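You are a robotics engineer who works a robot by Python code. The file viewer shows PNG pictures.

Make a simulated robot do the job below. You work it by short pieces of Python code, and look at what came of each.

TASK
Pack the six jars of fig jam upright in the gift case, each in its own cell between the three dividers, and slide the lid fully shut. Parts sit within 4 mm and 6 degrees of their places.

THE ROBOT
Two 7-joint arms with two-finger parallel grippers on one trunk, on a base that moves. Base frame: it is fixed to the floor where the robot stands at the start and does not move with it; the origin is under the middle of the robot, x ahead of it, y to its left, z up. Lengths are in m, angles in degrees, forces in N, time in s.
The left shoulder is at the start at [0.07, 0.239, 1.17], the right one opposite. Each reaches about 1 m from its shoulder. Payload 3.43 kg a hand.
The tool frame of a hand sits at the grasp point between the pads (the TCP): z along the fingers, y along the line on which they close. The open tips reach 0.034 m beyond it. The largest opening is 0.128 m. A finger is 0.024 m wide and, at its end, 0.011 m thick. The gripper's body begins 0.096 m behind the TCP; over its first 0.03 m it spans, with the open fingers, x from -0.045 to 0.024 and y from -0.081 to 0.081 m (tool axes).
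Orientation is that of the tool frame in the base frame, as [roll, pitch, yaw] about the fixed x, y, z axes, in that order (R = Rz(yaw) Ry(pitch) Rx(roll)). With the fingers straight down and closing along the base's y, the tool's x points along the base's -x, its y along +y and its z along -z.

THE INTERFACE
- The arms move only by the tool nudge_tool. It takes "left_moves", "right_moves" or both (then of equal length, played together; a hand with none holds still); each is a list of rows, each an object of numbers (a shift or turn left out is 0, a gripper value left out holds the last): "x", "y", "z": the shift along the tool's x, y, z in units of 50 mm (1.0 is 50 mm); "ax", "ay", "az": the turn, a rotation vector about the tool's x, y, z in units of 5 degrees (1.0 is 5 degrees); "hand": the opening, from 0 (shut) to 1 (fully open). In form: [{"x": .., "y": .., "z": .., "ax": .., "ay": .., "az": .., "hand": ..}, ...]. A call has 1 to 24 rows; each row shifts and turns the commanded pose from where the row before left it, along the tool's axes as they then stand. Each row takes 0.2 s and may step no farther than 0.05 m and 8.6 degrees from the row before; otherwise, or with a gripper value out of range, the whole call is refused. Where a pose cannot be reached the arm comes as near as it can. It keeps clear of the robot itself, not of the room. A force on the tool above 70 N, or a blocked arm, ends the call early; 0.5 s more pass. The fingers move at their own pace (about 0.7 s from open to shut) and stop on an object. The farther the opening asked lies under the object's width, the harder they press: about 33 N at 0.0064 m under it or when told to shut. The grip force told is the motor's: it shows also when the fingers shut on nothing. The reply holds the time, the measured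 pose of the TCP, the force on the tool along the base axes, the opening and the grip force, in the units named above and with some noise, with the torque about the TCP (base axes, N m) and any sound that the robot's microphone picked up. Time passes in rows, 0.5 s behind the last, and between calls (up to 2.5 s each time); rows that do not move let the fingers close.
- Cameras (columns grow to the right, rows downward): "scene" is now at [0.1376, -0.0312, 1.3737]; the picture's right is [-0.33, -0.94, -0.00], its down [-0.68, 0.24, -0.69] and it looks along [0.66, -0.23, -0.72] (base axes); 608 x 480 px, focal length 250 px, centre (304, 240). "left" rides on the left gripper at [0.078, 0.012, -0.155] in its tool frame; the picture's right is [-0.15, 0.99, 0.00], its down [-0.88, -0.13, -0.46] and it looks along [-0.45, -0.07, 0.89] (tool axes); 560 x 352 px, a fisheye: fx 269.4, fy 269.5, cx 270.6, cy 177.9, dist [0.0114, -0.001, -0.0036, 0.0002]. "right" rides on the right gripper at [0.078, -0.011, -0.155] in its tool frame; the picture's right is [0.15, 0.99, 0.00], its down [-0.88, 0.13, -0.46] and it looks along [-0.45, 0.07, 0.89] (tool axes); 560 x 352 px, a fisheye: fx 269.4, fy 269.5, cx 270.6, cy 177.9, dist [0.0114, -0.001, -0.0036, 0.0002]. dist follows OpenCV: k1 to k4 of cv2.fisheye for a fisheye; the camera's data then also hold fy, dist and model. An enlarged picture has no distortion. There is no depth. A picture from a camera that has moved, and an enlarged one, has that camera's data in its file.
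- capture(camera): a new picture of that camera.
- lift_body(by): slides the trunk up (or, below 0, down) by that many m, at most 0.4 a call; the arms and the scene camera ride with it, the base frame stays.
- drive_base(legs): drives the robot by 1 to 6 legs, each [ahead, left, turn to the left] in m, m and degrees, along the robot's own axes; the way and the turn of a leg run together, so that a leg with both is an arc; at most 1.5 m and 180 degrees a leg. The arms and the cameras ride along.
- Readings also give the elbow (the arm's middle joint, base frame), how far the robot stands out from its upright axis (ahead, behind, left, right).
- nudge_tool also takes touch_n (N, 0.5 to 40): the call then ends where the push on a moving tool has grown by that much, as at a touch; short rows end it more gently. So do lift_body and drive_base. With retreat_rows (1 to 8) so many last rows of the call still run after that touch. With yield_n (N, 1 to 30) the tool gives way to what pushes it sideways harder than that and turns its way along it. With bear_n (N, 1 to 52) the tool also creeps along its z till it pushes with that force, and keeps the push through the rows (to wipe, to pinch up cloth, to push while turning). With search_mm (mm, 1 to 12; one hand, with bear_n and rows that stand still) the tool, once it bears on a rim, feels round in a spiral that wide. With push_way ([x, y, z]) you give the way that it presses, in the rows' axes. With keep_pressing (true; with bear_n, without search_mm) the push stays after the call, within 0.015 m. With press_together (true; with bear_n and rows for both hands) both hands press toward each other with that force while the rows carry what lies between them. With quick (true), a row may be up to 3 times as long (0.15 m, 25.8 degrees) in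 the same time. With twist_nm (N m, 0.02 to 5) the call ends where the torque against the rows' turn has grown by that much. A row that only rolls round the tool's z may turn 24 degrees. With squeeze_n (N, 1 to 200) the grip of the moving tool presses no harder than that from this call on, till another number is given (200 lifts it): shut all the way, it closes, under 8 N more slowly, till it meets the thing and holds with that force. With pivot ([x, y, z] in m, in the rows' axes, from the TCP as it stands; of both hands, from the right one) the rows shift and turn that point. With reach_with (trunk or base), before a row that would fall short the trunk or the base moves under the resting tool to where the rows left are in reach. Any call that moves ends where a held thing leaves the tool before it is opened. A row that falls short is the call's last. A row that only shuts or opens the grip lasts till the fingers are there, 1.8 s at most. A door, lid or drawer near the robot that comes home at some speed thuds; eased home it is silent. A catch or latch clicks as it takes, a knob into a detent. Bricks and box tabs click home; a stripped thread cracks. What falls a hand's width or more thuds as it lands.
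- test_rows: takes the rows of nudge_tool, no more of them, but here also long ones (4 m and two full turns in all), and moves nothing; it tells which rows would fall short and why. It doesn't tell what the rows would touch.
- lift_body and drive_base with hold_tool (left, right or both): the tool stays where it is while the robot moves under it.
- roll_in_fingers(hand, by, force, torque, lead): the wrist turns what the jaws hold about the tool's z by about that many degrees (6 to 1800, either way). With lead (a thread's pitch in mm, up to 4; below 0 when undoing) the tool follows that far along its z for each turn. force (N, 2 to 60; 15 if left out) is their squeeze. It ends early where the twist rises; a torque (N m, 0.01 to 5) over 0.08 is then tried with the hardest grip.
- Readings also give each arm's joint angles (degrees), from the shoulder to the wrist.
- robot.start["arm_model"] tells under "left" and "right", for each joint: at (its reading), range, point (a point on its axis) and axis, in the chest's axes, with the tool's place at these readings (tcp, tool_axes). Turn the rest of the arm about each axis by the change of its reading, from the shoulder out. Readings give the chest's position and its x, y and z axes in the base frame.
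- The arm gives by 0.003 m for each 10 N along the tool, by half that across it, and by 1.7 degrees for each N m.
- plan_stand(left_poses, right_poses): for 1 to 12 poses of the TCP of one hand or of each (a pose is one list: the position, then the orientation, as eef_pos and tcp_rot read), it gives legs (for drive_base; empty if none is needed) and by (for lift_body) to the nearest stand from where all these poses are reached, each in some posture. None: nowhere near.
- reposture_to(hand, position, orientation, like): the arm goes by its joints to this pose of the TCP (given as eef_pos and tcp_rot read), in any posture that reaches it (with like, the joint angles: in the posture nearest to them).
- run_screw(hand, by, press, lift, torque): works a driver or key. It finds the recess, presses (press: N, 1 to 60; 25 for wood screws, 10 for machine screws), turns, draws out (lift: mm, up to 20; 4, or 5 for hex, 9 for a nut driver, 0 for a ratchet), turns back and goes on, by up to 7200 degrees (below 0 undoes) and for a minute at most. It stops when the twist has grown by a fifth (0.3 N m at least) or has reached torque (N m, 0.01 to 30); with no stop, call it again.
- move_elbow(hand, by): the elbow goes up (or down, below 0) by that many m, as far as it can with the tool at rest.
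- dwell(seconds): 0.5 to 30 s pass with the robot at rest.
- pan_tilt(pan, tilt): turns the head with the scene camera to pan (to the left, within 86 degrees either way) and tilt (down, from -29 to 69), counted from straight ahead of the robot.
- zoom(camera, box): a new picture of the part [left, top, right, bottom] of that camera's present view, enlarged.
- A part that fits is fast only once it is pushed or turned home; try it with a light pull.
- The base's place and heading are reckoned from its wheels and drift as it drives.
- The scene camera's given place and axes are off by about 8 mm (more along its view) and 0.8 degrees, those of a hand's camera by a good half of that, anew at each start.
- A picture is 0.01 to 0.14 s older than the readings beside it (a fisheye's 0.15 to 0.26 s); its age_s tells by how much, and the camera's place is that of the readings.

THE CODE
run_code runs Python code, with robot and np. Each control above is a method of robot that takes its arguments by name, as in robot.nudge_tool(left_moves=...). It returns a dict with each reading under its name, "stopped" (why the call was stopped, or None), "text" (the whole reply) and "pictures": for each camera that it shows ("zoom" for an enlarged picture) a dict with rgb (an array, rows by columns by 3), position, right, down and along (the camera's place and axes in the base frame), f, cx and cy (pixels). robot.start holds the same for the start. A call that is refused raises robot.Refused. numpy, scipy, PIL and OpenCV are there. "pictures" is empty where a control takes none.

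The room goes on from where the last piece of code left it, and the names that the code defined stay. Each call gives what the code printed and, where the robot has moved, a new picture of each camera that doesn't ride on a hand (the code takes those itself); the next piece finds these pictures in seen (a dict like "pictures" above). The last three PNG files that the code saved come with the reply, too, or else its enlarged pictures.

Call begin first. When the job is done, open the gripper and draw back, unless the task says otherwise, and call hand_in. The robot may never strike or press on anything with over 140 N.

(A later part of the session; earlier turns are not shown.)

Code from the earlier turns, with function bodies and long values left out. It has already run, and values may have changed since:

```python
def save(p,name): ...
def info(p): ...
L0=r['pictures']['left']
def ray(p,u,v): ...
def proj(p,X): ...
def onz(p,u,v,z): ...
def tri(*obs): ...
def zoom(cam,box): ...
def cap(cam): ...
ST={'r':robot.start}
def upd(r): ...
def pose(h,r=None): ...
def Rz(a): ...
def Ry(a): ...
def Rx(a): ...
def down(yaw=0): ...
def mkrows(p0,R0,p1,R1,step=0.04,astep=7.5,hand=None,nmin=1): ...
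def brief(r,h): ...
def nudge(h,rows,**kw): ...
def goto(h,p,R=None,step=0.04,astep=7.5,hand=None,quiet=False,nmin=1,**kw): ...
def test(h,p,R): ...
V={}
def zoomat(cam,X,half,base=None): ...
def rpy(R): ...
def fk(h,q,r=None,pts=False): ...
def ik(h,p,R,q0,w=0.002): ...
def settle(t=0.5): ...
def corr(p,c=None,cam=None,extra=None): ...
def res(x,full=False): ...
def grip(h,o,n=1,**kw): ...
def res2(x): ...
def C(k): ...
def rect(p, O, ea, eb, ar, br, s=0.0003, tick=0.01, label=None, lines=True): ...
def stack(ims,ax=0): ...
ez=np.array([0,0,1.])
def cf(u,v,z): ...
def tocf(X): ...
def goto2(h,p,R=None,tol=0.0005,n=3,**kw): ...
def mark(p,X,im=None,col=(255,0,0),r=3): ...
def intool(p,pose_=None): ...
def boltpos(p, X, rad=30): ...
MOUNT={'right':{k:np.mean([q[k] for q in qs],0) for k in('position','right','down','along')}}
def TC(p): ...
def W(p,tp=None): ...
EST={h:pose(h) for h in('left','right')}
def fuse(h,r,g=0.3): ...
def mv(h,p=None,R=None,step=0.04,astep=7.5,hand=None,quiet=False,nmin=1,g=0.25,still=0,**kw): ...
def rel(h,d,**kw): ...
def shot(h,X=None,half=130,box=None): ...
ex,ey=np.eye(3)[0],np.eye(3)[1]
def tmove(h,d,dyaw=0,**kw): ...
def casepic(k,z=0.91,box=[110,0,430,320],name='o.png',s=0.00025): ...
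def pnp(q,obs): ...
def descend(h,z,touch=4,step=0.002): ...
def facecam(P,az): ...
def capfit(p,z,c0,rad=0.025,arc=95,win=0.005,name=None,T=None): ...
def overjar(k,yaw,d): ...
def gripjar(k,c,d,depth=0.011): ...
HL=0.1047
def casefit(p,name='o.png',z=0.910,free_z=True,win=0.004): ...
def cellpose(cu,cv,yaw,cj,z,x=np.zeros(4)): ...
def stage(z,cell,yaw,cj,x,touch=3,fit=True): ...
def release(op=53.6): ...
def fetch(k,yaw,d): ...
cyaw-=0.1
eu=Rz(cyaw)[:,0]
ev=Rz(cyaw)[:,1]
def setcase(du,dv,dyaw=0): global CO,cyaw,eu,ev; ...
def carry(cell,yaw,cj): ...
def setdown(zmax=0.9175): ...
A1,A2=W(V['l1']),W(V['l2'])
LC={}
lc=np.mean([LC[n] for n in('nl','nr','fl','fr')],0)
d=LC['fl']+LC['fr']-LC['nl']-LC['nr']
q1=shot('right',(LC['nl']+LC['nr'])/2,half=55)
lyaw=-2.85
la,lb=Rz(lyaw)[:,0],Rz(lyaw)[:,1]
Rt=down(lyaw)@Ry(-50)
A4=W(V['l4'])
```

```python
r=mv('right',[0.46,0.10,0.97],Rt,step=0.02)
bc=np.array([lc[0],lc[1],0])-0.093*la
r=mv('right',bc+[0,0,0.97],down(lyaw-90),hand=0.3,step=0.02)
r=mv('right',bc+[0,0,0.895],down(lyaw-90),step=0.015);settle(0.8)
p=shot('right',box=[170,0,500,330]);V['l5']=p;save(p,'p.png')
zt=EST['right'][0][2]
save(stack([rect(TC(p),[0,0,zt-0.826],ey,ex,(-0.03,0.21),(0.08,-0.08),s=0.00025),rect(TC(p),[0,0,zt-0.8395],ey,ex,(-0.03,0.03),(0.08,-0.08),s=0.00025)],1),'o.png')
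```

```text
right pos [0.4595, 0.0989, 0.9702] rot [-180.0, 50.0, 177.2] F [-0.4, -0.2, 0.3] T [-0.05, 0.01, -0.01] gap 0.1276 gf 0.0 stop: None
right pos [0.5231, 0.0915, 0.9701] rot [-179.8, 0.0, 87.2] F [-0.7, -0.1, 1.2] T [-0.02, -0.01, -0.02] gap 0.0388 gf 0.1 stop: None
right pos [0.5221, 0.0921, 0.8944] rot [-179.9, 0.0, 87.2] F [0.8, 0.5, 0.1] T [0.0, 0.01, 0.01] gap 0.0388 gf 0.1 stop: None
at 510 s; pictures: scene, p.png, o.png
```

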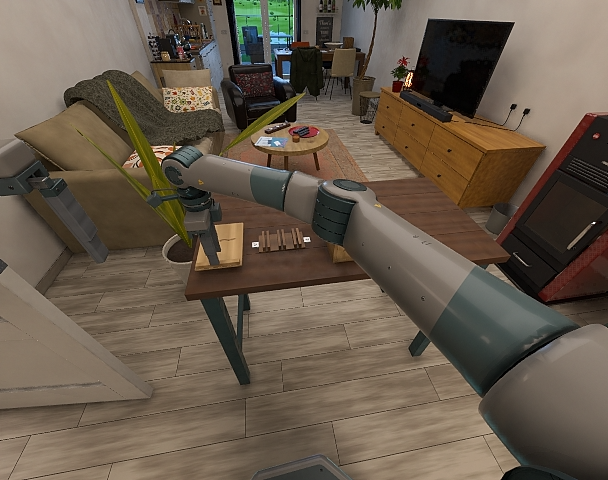

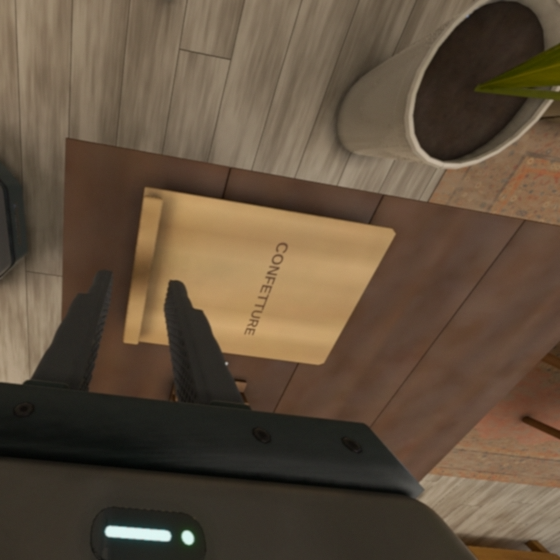

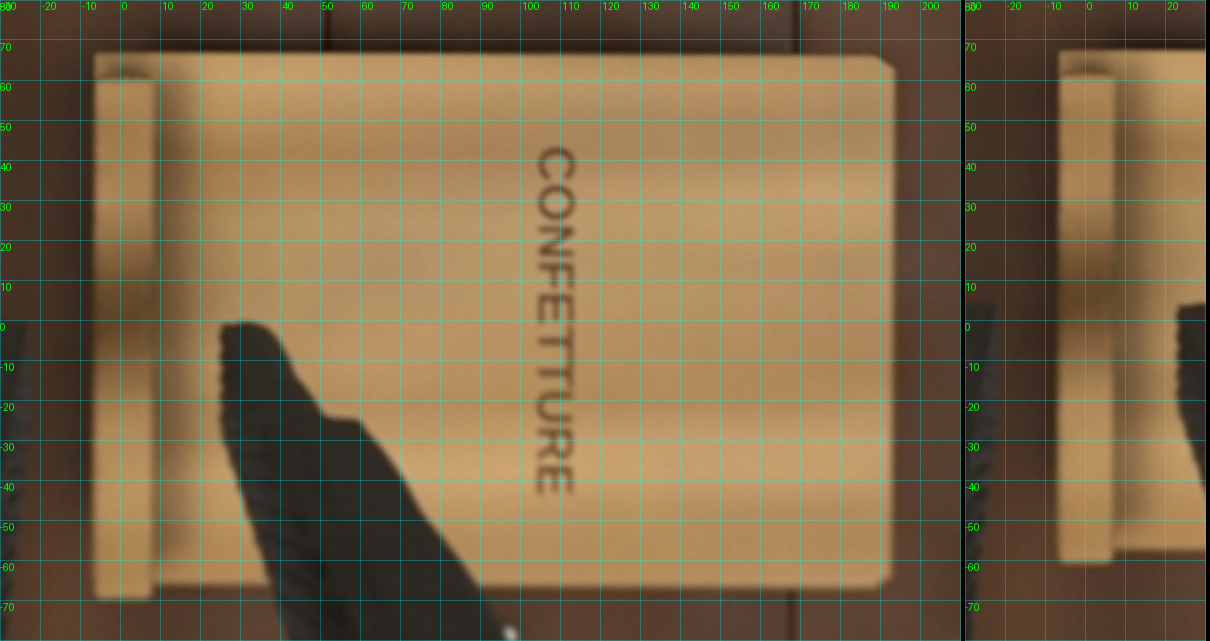

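```python
r=tmove('right',[0.0003,0.0002,0],dyaw=-0.25,g=0)
r=descend('right',0.8622,2.5,0.002)
r=grip('right',22/128);r=grip('right',0,n=3);r=settle();print(r['right_mean force'],r['right_ft_torque'])
def lidpic(k,zt,name='o.png'):
    p=shot('right',box=[215,10,555,350]);V[k]=p
    im=rect(TC(p),[0,0,zt],ey,ex,(-0.03,0.21),(0.08,-0.08),s=0.00025)
    if name: save(im,name)
    return p
zl=EST['right'][0][2]-0.826;print(zl)
p=lidpic('l6',zl);save(p,'p.png')
save(zoom('scene',[185,215,255,280]),'s.png')
```

```text
right pos [0.5224, 0.092, 0.894] rot [-179.9, 0.0, 87.2] F [0.1, -0.9, -0.2] T [0.0, 0.01, -0.01] gap 0.0388 gf 0.0 stop: None
right pos [0.5229, 0.0922, 0.8622] rot [-179.9, 0.0, 87.2] F [0.1, -0.4, -0.3] T [0.02, 0.02, -0.02] gap 0.0388 gf 0.1 stop: None
 mean F [0.2, 0.31, 0.33] T [0.01, 0.03, -0.02] est [0.5229 0.092  0.8622]
right pos [0.523, 0.0926, 0.8619] rot [-179.8, 0.2, 86.7] F [0.9, -0.4, 0.4] T [-0.02, 0.01, 0.01] gap 0.0217 gf 0.0 stop: None
right pos [0.5228, 0.0922, 0.8619] rot [-179.8, 0.2, 86.7] F [-0.3, 1.6, 0.6] T [0.05, 0.0, 0.04] gap 0.0131 gf 33.1 stop: None
[0.05, 0.84, 0.32] [0.03, 0.0, 0.02]
0.03620000000000001
at 517 s; pictures: scene, o.png, p.png, s.png
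```

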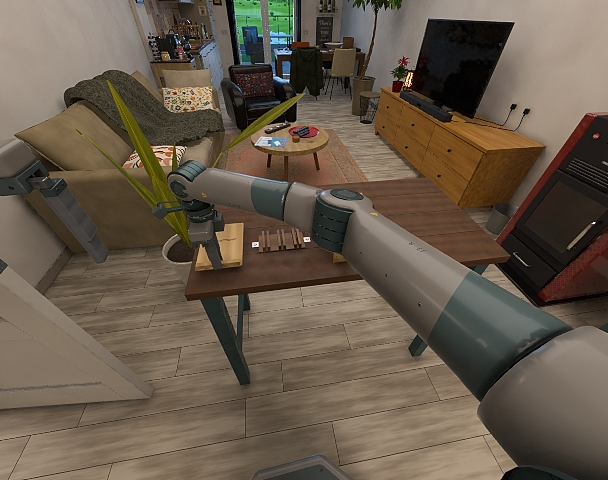

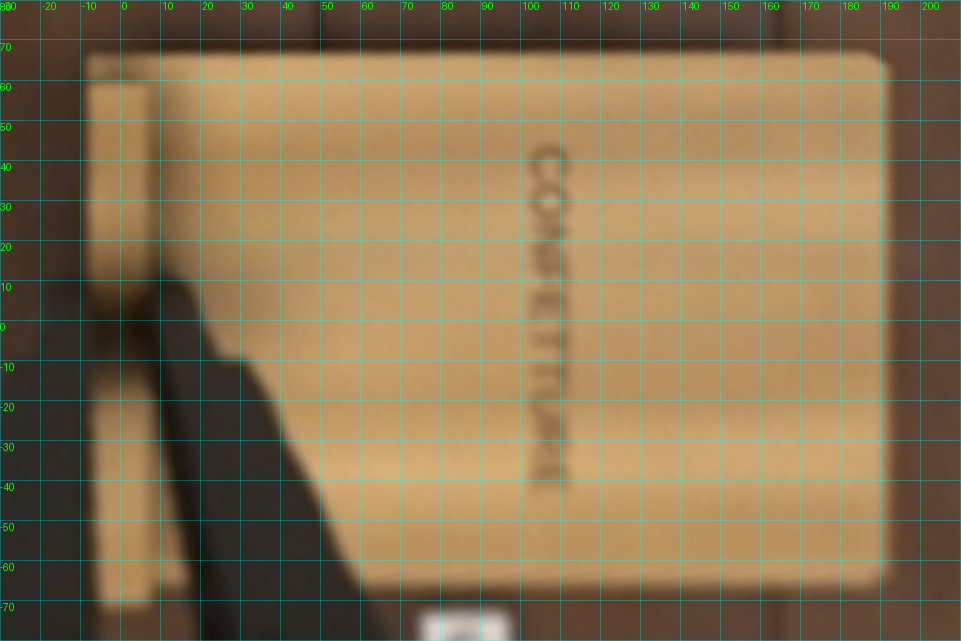

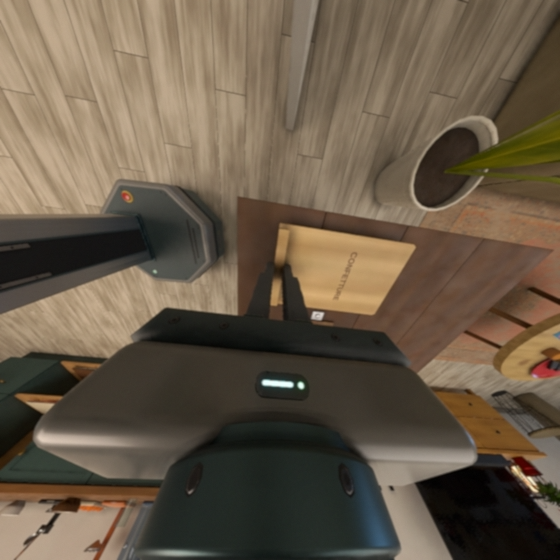

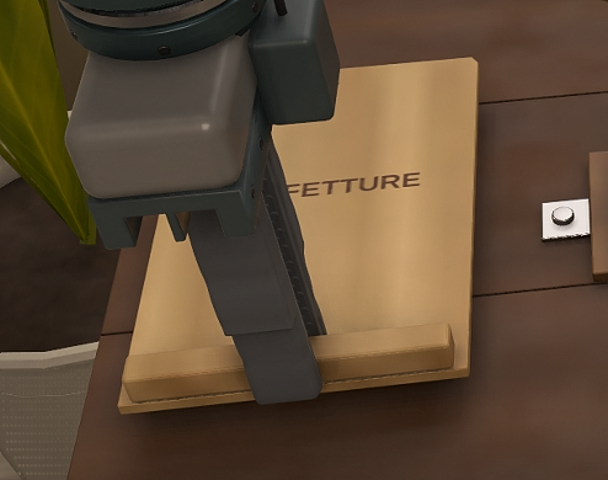

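```python
LB=[385,75,525,245]
def lidend(k,zt=None):
    p=shot('right',box=LB);V[k]=p
    return rect(TC(p),[0,0,zt or zl],ey,ex,(0.15,0.21),(0.08,-0.08),s=0.00022,tick=0.01)
i0=lidend('l7')
r=rel('right',[0,0,0.03],step=0.003,g=0.1);r=settle(1.0);print(r['right_mean force'],r['right_ft_torque'])
i1=lidend('l8')
r=rel('right',[0,0,0.07],step=0.01,g=0.1);r=settle(2.0);print(r['right_mean force'],r['right_ft_torque'])
i2=lidend('l9')
save(stack([i0,i1,i2],1),'o.png');save(V['l9'],'p.png')
```

```text
right pos [0.5238, 0.0923, 0.8901] rot [179.9, -0.1, 86.7] F [-0.2, 0.3, -1.2] T [0.02, 0.07, 0.0] gap 0.0131 gf 33.0 stop: None
[-0.25, 0.28, -0.93] [0.02, 0.08, -0.03]
right pos [0.522, 0.0924, 0.9625] rot [179.9, -0.1, 86.7] F [-0.3, -0.1, -1.1] T [0.02, 0.1, -0.04] gap 0.0131 gf 33.2 stop: None
[0.07, -0.03, -0.83] [0.0, 0.06, 0.0]
at 525 s; pictures: scene, o.png, p.png
```

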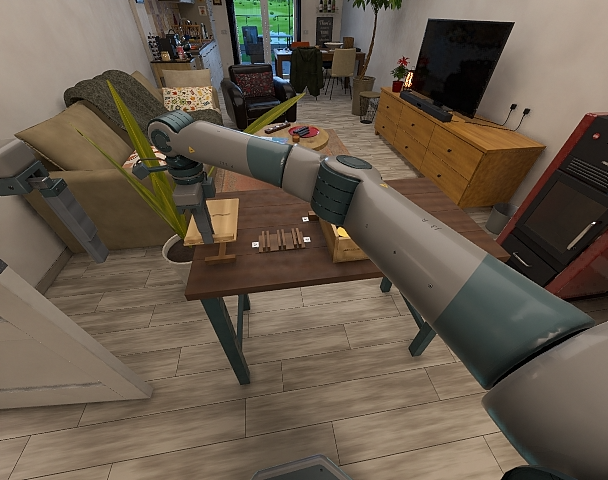

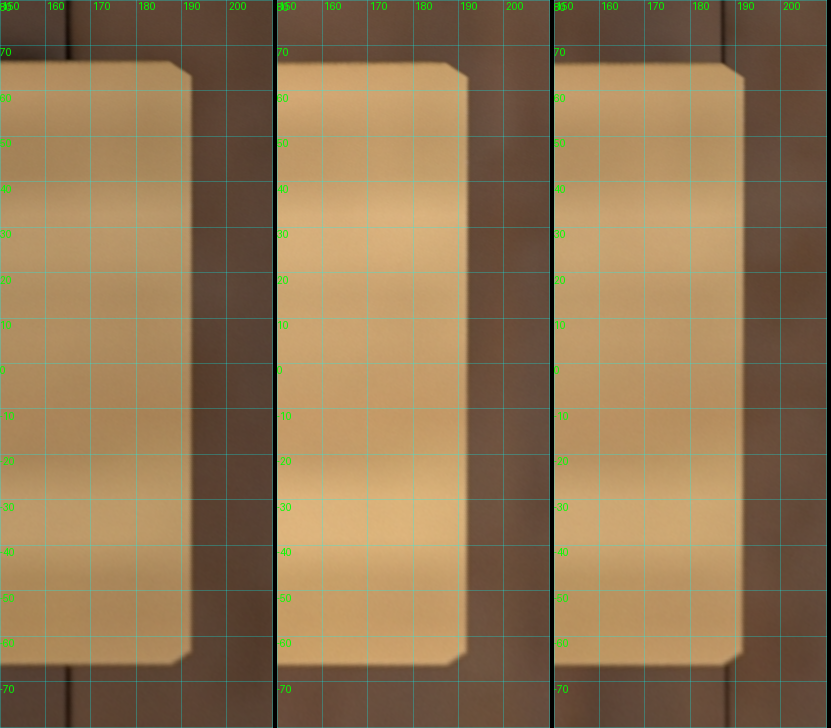

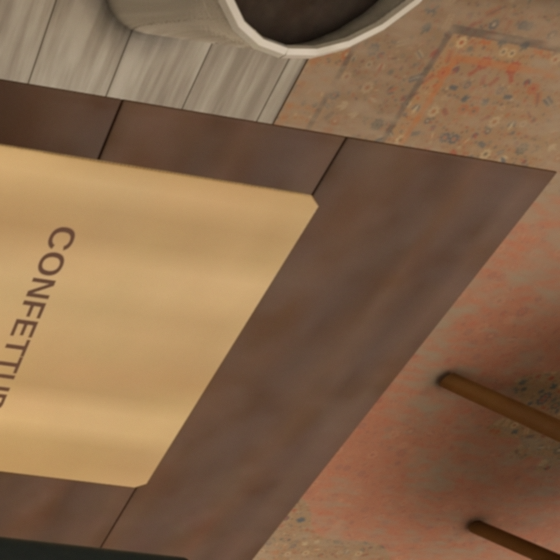

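```python
RG=EST['right'][1].copy();print(rpy(RG))
r=rel('right',[0,0,0.035],step=0.01)
RL=down(cyaw-90)
r=mv('right',[0.42,-0.20,0.997],RL,step=0.02)
r=mv('right',cf(-HL-0.192-0.015,0,0.997),RL,step=0.02)
r=mv('right',cf(-HL-0.192-0.015,0,0.9395),RL,step=0.01,touch_n=3);print(r['right_joint angles'])
MOUNT['left']={k:v for k,v in intool(L0,pose('left',robot.start)).items() if k in('position','right','down','along')}
MOUNT['left']['position']=np.array([0.078,0.012,-0.155])
Cp=np.array([0.385,0.08,0.912]);Tg=cf(-HL,0.066,0.90)
d=(Tg-Cp)/np.linalg.norm(Tg-Cp)
Rl=down(np.degrees(np.arctan2(d[1],d[0])))@Ry(-61)
Pl=Cp-Rl@MOUNT['left']['position'];print(Pl,Rl@MOUNT['left']['along'],d)
test('left',Pl+[0,0,0.08],Rl);test('left',Pl,Rl)
```

```text
[179.96365313273927, -0.05093455790198772, 86.80532168758523]
right pos [0.523, 0.093, 0.9949] rot [179.9, -0.1, 86.7] F [-0.8, -0.3, 0.0] T [-0.03, 0.07, 0.02] gap 0.0131 gf 33.4 stop: None
right pos [0.421, -0.2001, 0.9981] rot [180.0, 0.0, 87.2] F [-0.7, -0.1, -1.5] T [0.03, 0.11, -0.03] gap 0.0131 gf 32.9 stop: None
right pos [0.2787, -0.3041, 0.9966] rot [180.0, -0.1, 87.2] F [-0.1, 0.0, -2.0] T [0.0, 0.08, 0.0] gap 0.0131 gf 33.0 stop: None
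right pos [0.279, -0.3047, 0.9393] rot [180.0, -0.1, 87.2] F [-0.3, 0.0, -0.5] T [0.02, 0.04, 0.01] gap 0.0131 gf 32.1 stop: None
[83.0, 59.2, -81.0, 135.4, -90.6, 94.5, -11.4]
[ 0.4256 -0.089   0.9051] [ 0.2338 -0.9716 -0.0371] [ 0.2999 -0.9533 -0.0348]
every row is in reach
every row is in reach
at 536 s; pictures: scene
```

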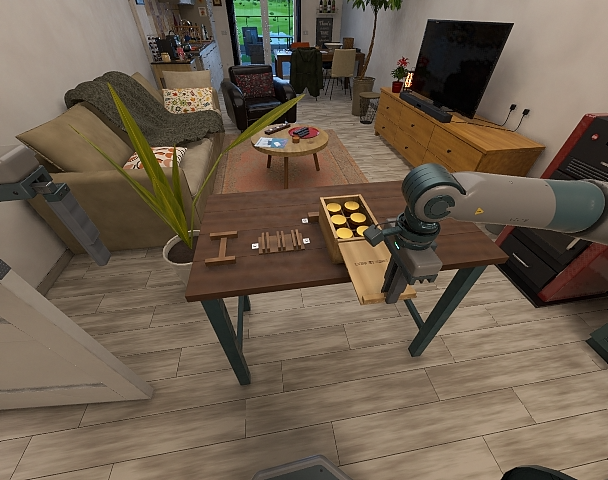

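```python
r=mv('left',Pl+[-0.03,0.10,0.12],Rl,step=0.03)
r=mv('left',Pl,Rl,step=0.02,touch_n=5);settle(1.0)
b=cap('left');save(b,'l.png')
q=shot('left',Tg,half=30);save(q,'q.png')
p=shot('right',box=[400,70,540,240]);V['m_1']=p
save(stack([rect(W(p),cf(0,0,z),eu,ev,(-0.15,-0.06),(0.085,-0.085),s=0.00022) for z in(0.910,EST['right'][0][2]-zl-0.0005)],1),'o.png')
```

```text
left pos [0.3942, 0.0097, 1.0244] rot [-179.8, 60.9, 107.7] F [0.1, 0.7, -0.6] T [0.01, 0.0, -0.04] gap 0.1279 gf 0.1 stop: None
left pos [0.4263, -0.0891, 0.9036] rot [-179.8, 60.7, 107.6] F [-1.1, -0.7, -0.4] T [0.01, 0.01, 0.02] gap 0.1279 gf 0.0 stop: None
at 548 s; pictures: scene, l.png, q.png, o.png
```

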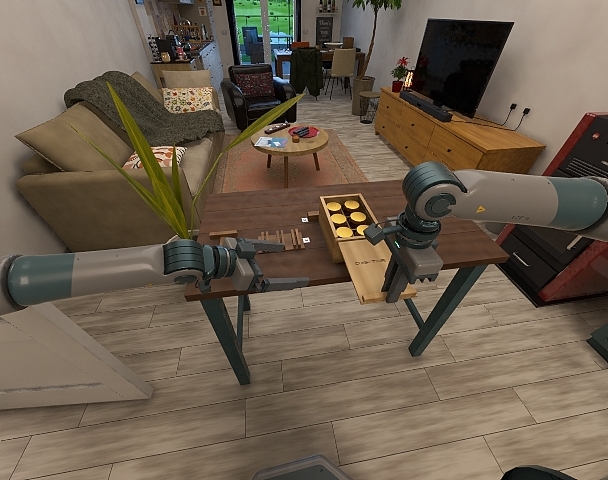

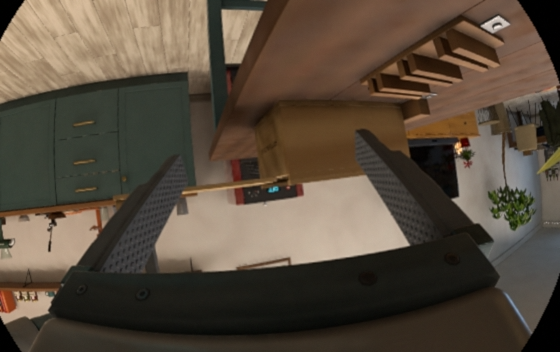

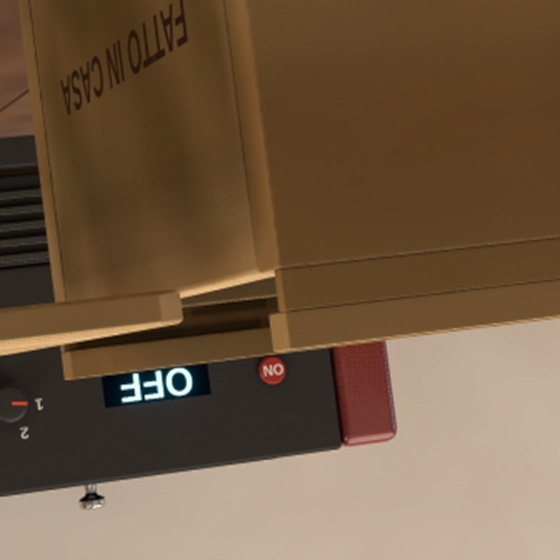

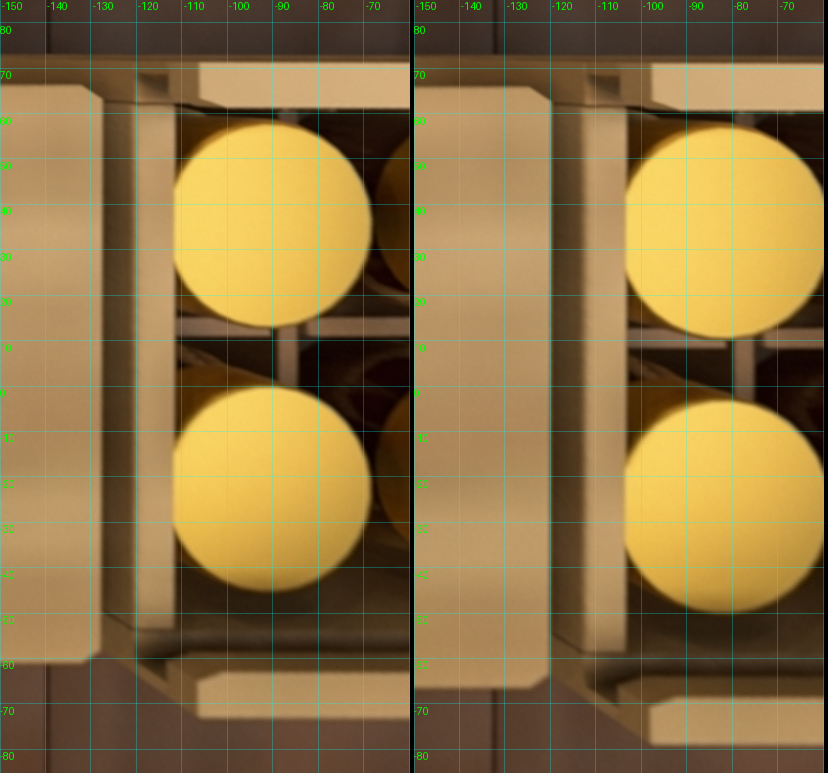

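```python
def sideview(name='o.png',half=30,X=None):
    q=shot('left',Tg if X is None else X,half=half);A=W(q)
    save(stack([rect(A,cf(0,v,0),eu,ez,(-0.145,-0.075),(0.918,0.888),s=0.00007,tick=0.005,label='v%d'%(v*1000)) for v in (0.0665,0.072)]),name);print(A['position']);return q
q=sideview()
p=shot('right',box=[430,90,560,220]);save(p,'p.png')
save(rect(W(p),cf(0,0,0.910),eu,ev,(-0.13,0.12),(0.085,-0.085),s=0.00025),'o2.png')
x=casefit(p,name=None)
```

```text
[0.3852 0.08   0.9119]
case du,dv -3.5 -1.0 mm, dyaw -0.16, dz 0.2; inliers 150/168 (u-edges 38)
at 548 s; pictures: o.png, p.png, o2.png
```

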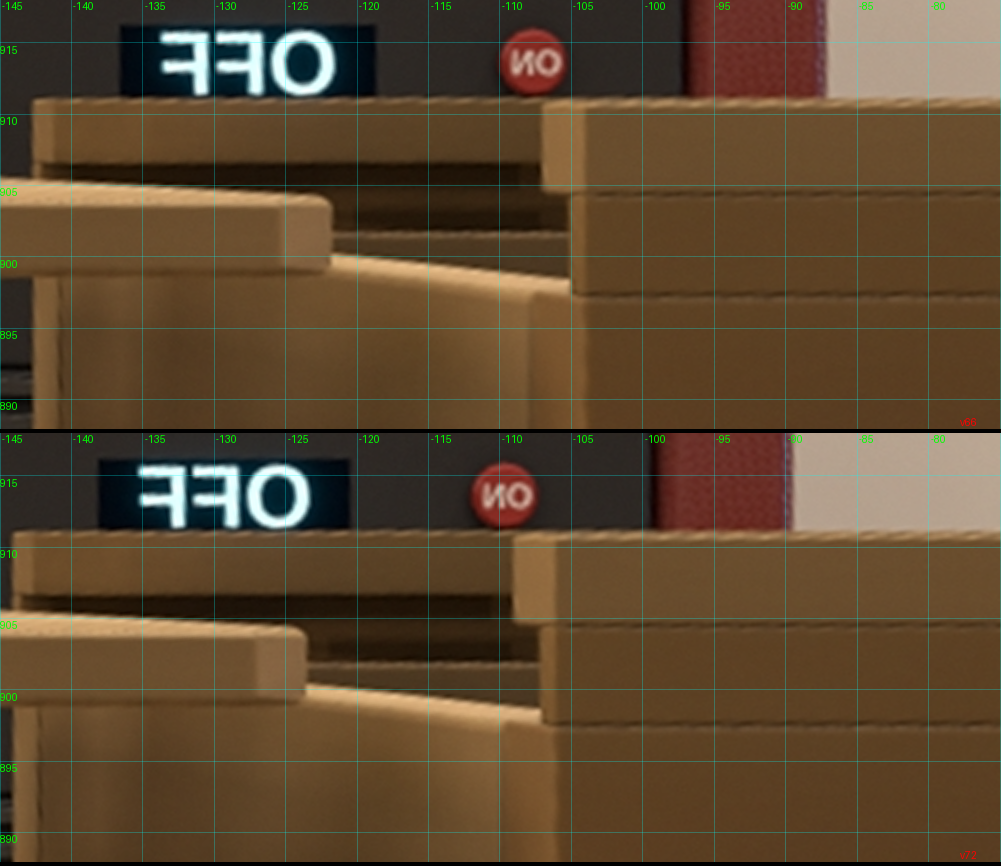

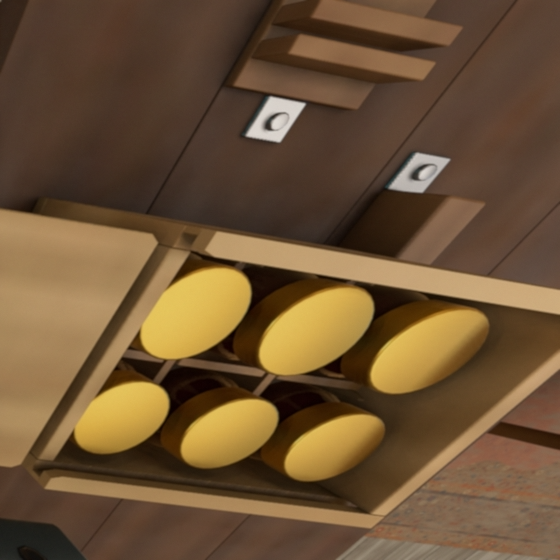

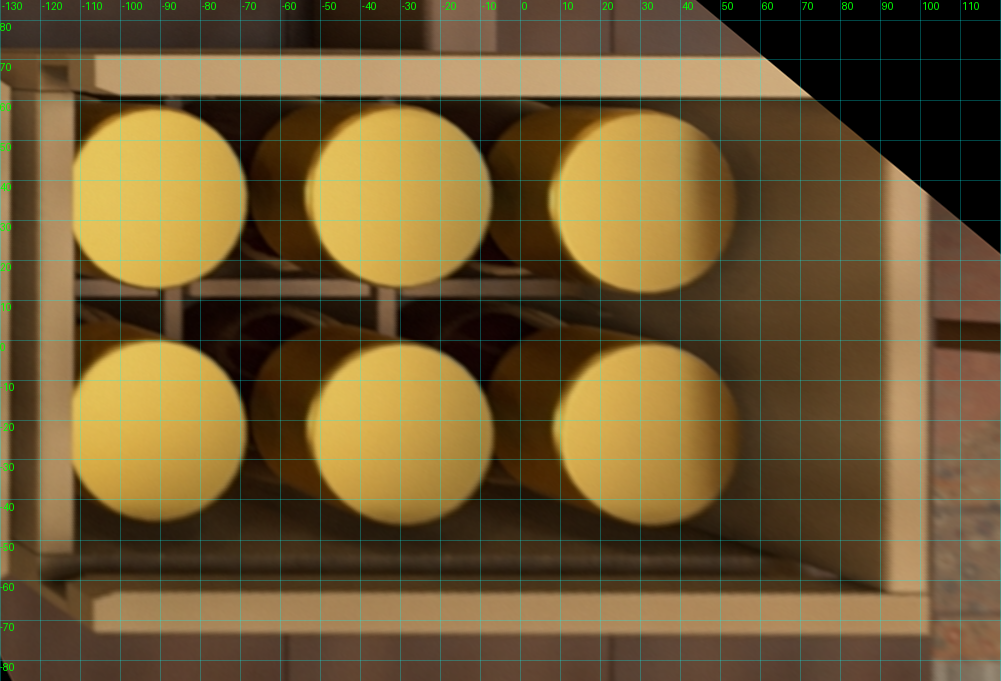

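```python
r=tmove('right',[-0.0003,0,0],dyaw=-0.12,g=0)
sd=Rz(cyaw-0.14)[:,0]
def slide(L,touch=4,step=0.002,**kw):
    r=rel('right',sd*L,step=step,touch_n=touch,g=0,**kw)
    r2=settle();print(' mean F',r2['right_mean force'],'T',r2['right_ft_torque'],'u',tocf(EST['right'][0]),[l for l in r['text'].split('\n') if 'sound' in l or 'heard' in l]);return r
r=slide(0.035)
q=sideview();
p=shot('right',box=[400,70,540,240]);save(p,'p.png')
```

```text
right pos [0.28, -0.3053, 0.9387] rot [-179.9, -0.2, 86.8] F [0.9, -0.5, -1.1] T [0.02, 0.08, 0.0] gap 0.0131 gf 33.0 stop: None
right pos [0.2931, -0.3071, 0.9393] rot [-179.8, -0.2, 86.7] F [-1.4, -0.3, -0.5] T [-0.04, 0.14, -0.02] gap 0.0131 gf 33.0 stop: stopped in row 10 (right hand): the force on the tool changed by as much as was asked; the commanded pose now lies on the row's line, as far along as the tool got
 mean F [-1.67, 0.37, -1.07] T [0.01, 0.13, 0.02] u [-0.2967 -0.0006  0.9394] []
[0.3852 0.08   0.9119]
at 551 s; pictures: scene, o.png, p.png
```

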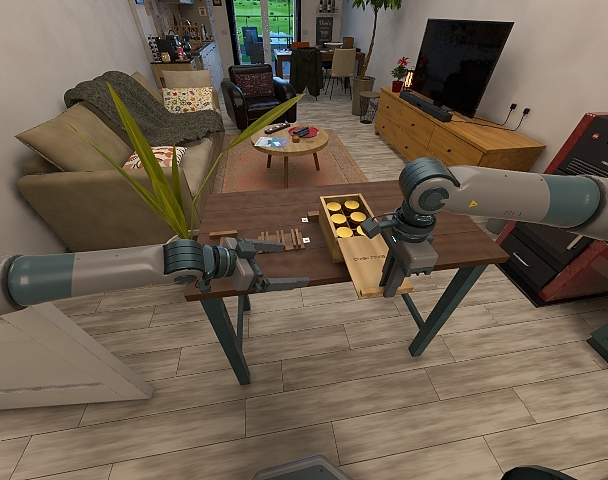

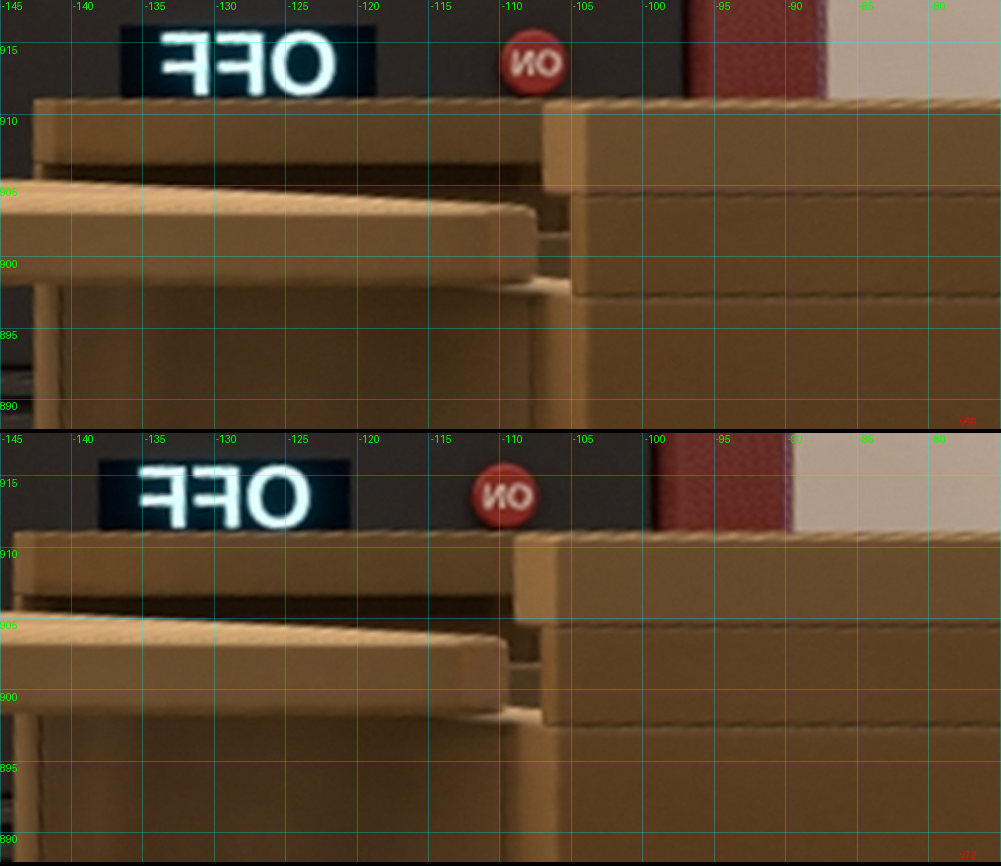

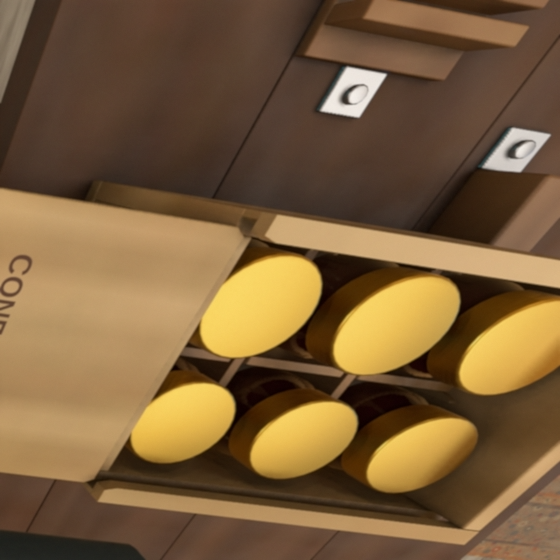

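```python
r=rel('right',-sd*0.003+[0,0,0.0007],g=0);r=settle(1.0);print(r['right_mean force'])
q=sideview()
p=shot('right',box=[400,70,540,240])
save(stack([rect(W(p),cf(0,0,z),eu,ev,(-0.14,-0.07),(0.085,-0.085),s=0.00022) for z in(0.910,EST['right'][0][2]-zl-0.0005)],1),'o2.png')
```

```text
right pos [0.2902, -0.3048, 0.94] rot [-179.9, -0.2, 86.7] F [0.3, -0.1, 0.2] T [-0.02, 0.09, 0.01] gap 0.0131 gf 32.5 stop: None
[-0.02, 0.12, -0.97]
[0.3852 0.08   0.9119]
at 554 s; pictures: scene, o.png, o2.png
```

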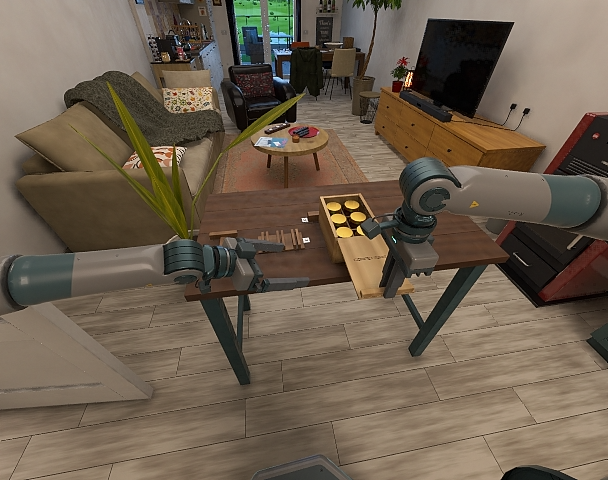

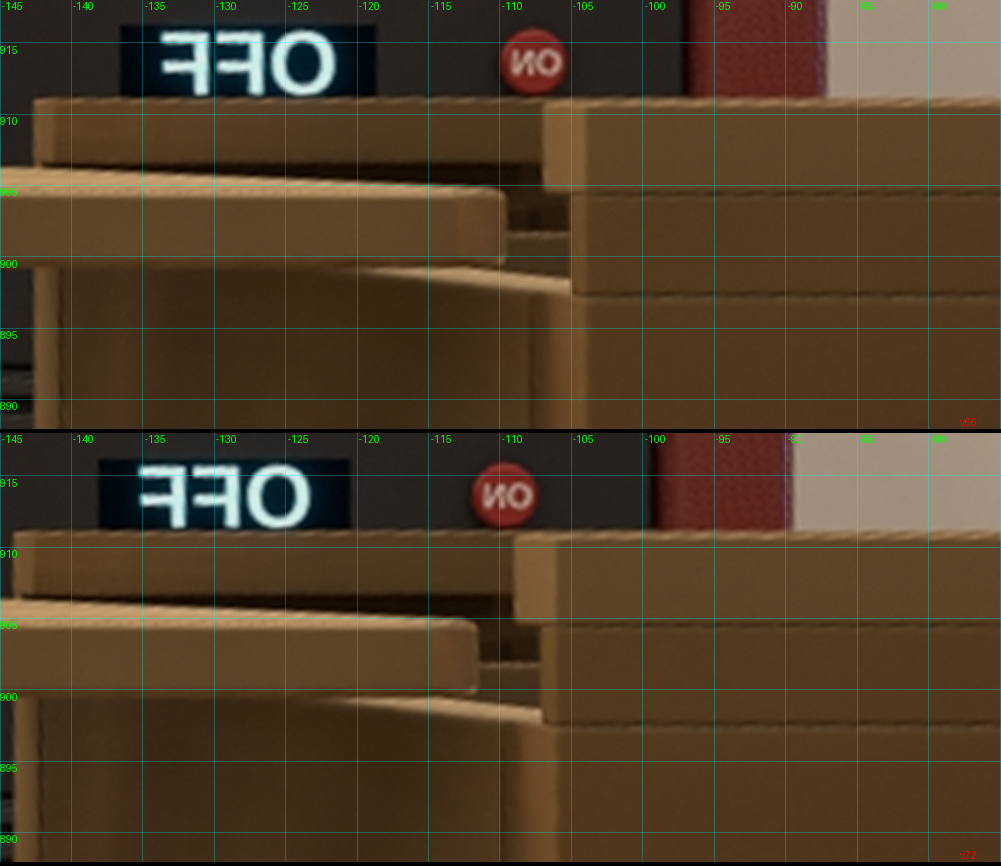

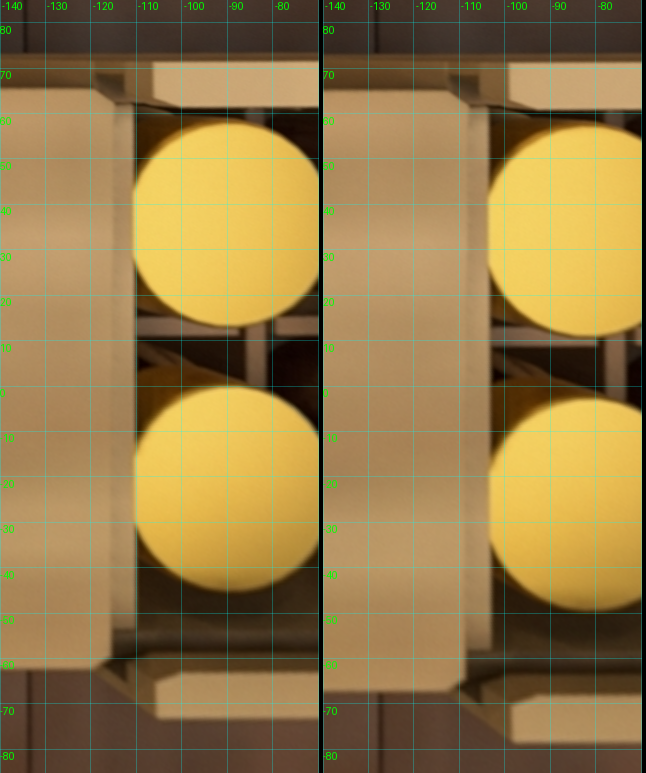

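```python
r=slide(0.012,step=0.001)
q=sideview()
p=shot('right',box=[400,70,540,240]);save(p,'p.png')
```

```text
right pos [0.3007, -0.3054, 0.9409] rot [-179.9, -0.2, 86.7] F [-0.3, -0.3, -0.9] T [-0.02, 0.16, 0.03] gap 0.0131 gf 33.5 stop: None
 mean F [-0.19, 0.02, -1.13] T [0.01, 0.11, 0.03] u [-0.2877 -0.0006  0.9401] []
[0.3852 0.08   0.9119]
at 557 s; pictures: scene, o.png, p.png
```

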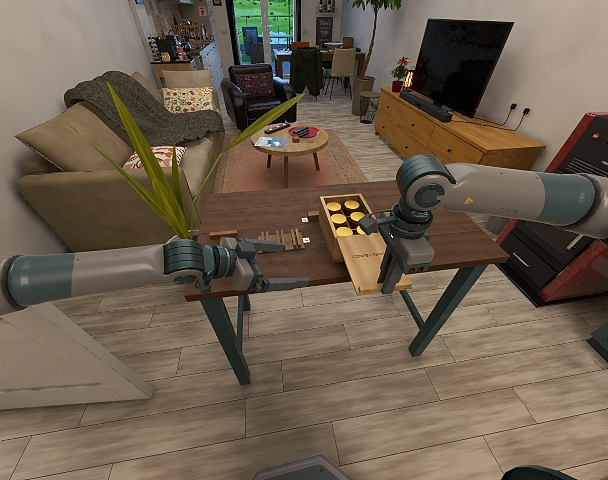

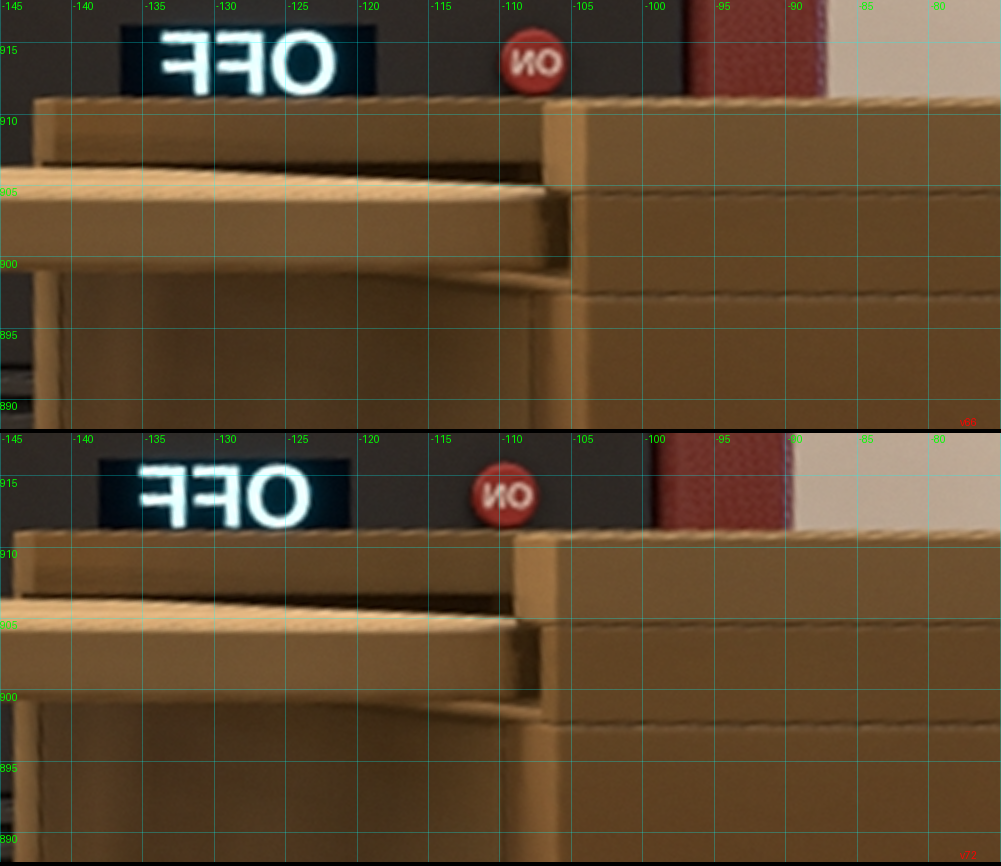

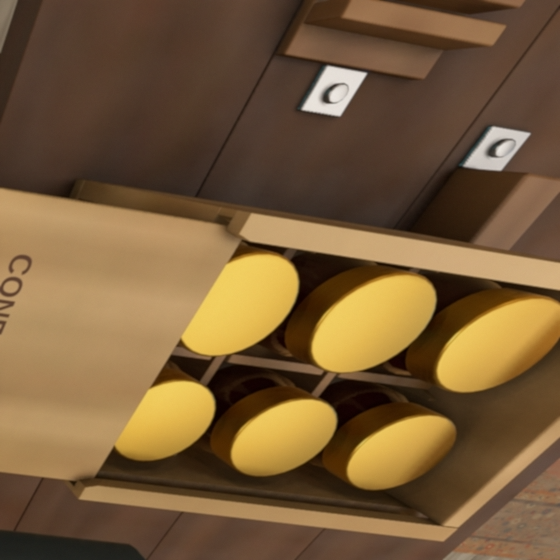

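```python
rel('right',[0,0,-0.0003],g=0,quiet=True)
for i in range(4):
    r=slide(0.042,touch=5,step=0.002)
    if r['stopped']: break
q=sideview()
p=shot('right',box=[240,0,540,300]);save(p,'p.png')
save(zoom('scene',[305,170,415,285]),'s.png')
```

```text
right pos [0.3435, -0.3077, 0.9393] rot [-180.0, -0.2, 86.7] F [-0.4, 0.3, -0.2] T [0.01, 0.07, 0.0] gap 0.0131 gf 33.0 stop: None
 mean F [0.1, -0.24, -1.16] T [-0.03, 0.12, -0.05] u [-0.2457 -0.0007  0.9398] []
right pos [0.3864, -0.3102, 0.9399] rot [-180.0, -0.2, 86.7] F [-0.3, -0.2, -1.0] T [-0.01, 0.1, 0.0] gap 0.0131 gf 32.8 stop: None
 mean F [-0.32, 0.26, -1.41] T [-0.05, 0.12, 0.0] u [-0.2037 -0.0008  0.9398] []
right pos [0.4279, -0.312, 0.9394] rot [-180.0, -0.2, 86.7] F [0.9, -0.6, -1.4] T [0.02, 0.08, 0.0] gap 0.0131 gf 33.2 stop: None
 mean F [-0.43, 0.1, -1.21] T [-0.02, 0.04, 0.01] u [-0.1617 -0.0009  0.9398] []
right pos [0.4704, -0.315, 0.9399] rot [-179.9, 0.1, 86.8] F [-0.7, -0.3, -2.8] T [-0.09, 0.13, 0.04] gap 0.0131 gf 32.6 stop: None
 mean F [-1.05, 0.27, -2.91] T [-0.1, 0.15, 0.05] u [-0.1197 -0.001   0.9398] []
[0.3852 0.08   0.9119]
at 578 s; pictures: scene, o.png, p.png, s.png
```

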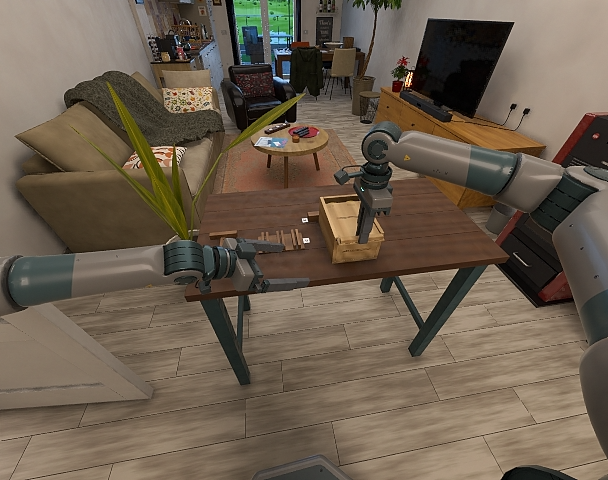

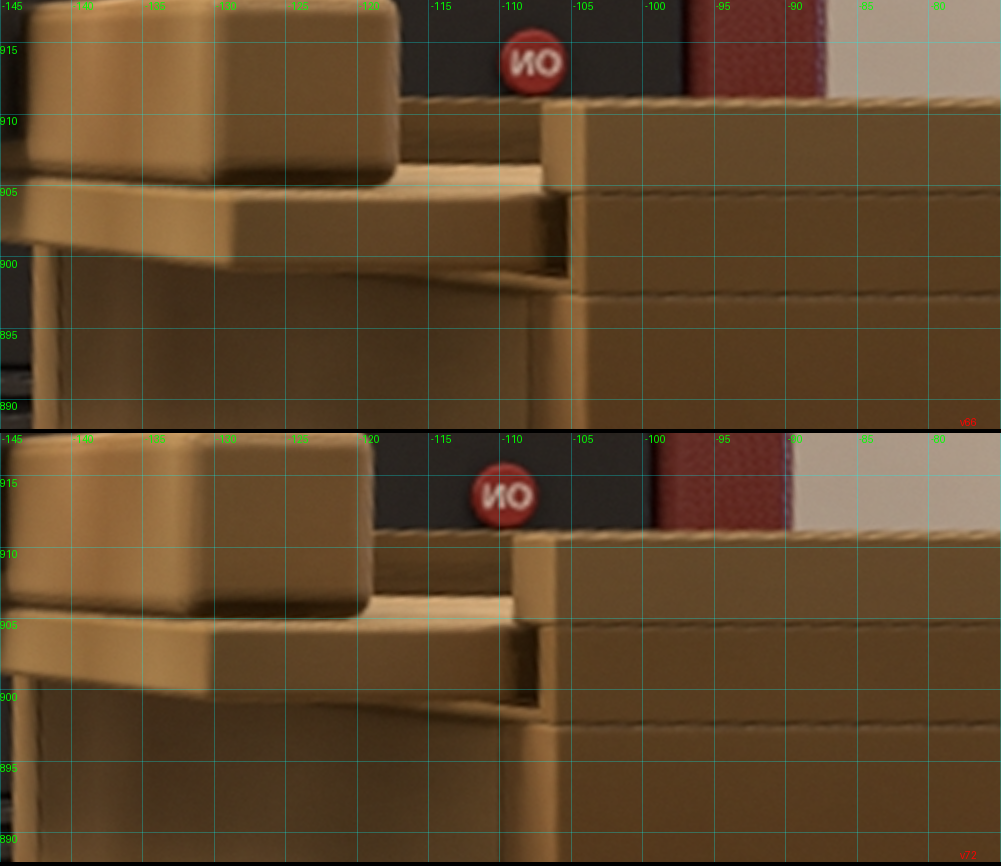

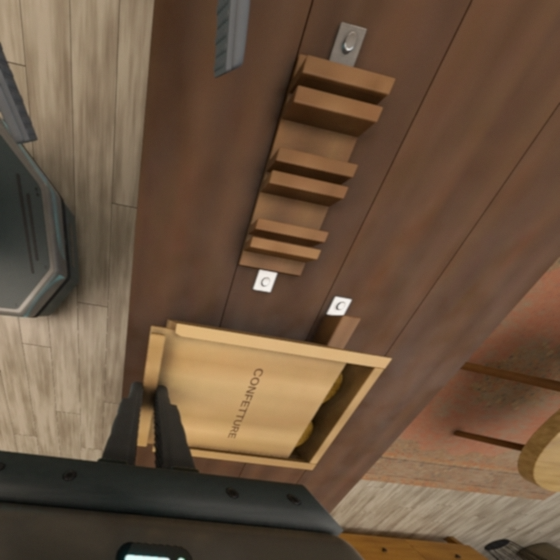

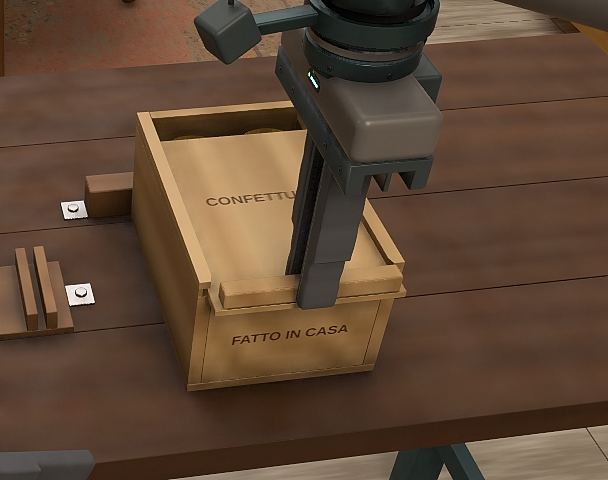

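```python
rel('right',[0,0,-0.0007],g=0,quiet=True);r=settle();print(r['right_mean force'],r['right_ft_torque'])
r=slide(0.030,touch=8,step=0.0013)
print(r['text'][-400:])
q=sideview()
p=shot('right',box=[240,0,540,300]);save(p,'p.png')
save(zoom('scene',[305,170,415,285]),'s.png')
```

```text
[0.36, -0.09, -0.92] [-0.03, -0.01, -0.02]
right pos [0.4923, -0.317, 0.9393] rot [-179.9, -0.1, 86.9] F [-1.5, -0.8, -2.1] T [0.05, 0.13, 0.08] gap 0.0131 gf 33.0 stop: stopped in row 23 (right hand): the force on the tool changed by as much as was asked; the commanded pose now lies on the row's line, as far along as the tool got
 mean F [-1.12, 0.08, -0.97] T [0.02, 0.16, 0.11] u [-0.0972 -0.001   0.9391] []
 x, y, heading: [-0.1537, -0.033, 0.0]
stands out: [0.714, 0.299, 0.531, 0.595]
chest position: [-0.1491, -0.0315, 1.1729]
chest axes: [[1.0, -0.0018, -0.0043], [0.0018, 1.0, 0.0006], [0.0043, -0.0006, 1.0]]
head pan, tilt: [-12.0, 42.1]
stopped in row 23 (right hand): the force on the tool changed by as much as was asked; the commanded pose now lies on the row's line, as far along as the tool got
[0.3852 0.08   0.9119]
at 584 s; pictures: scene, o.png, p.png, s.png
```

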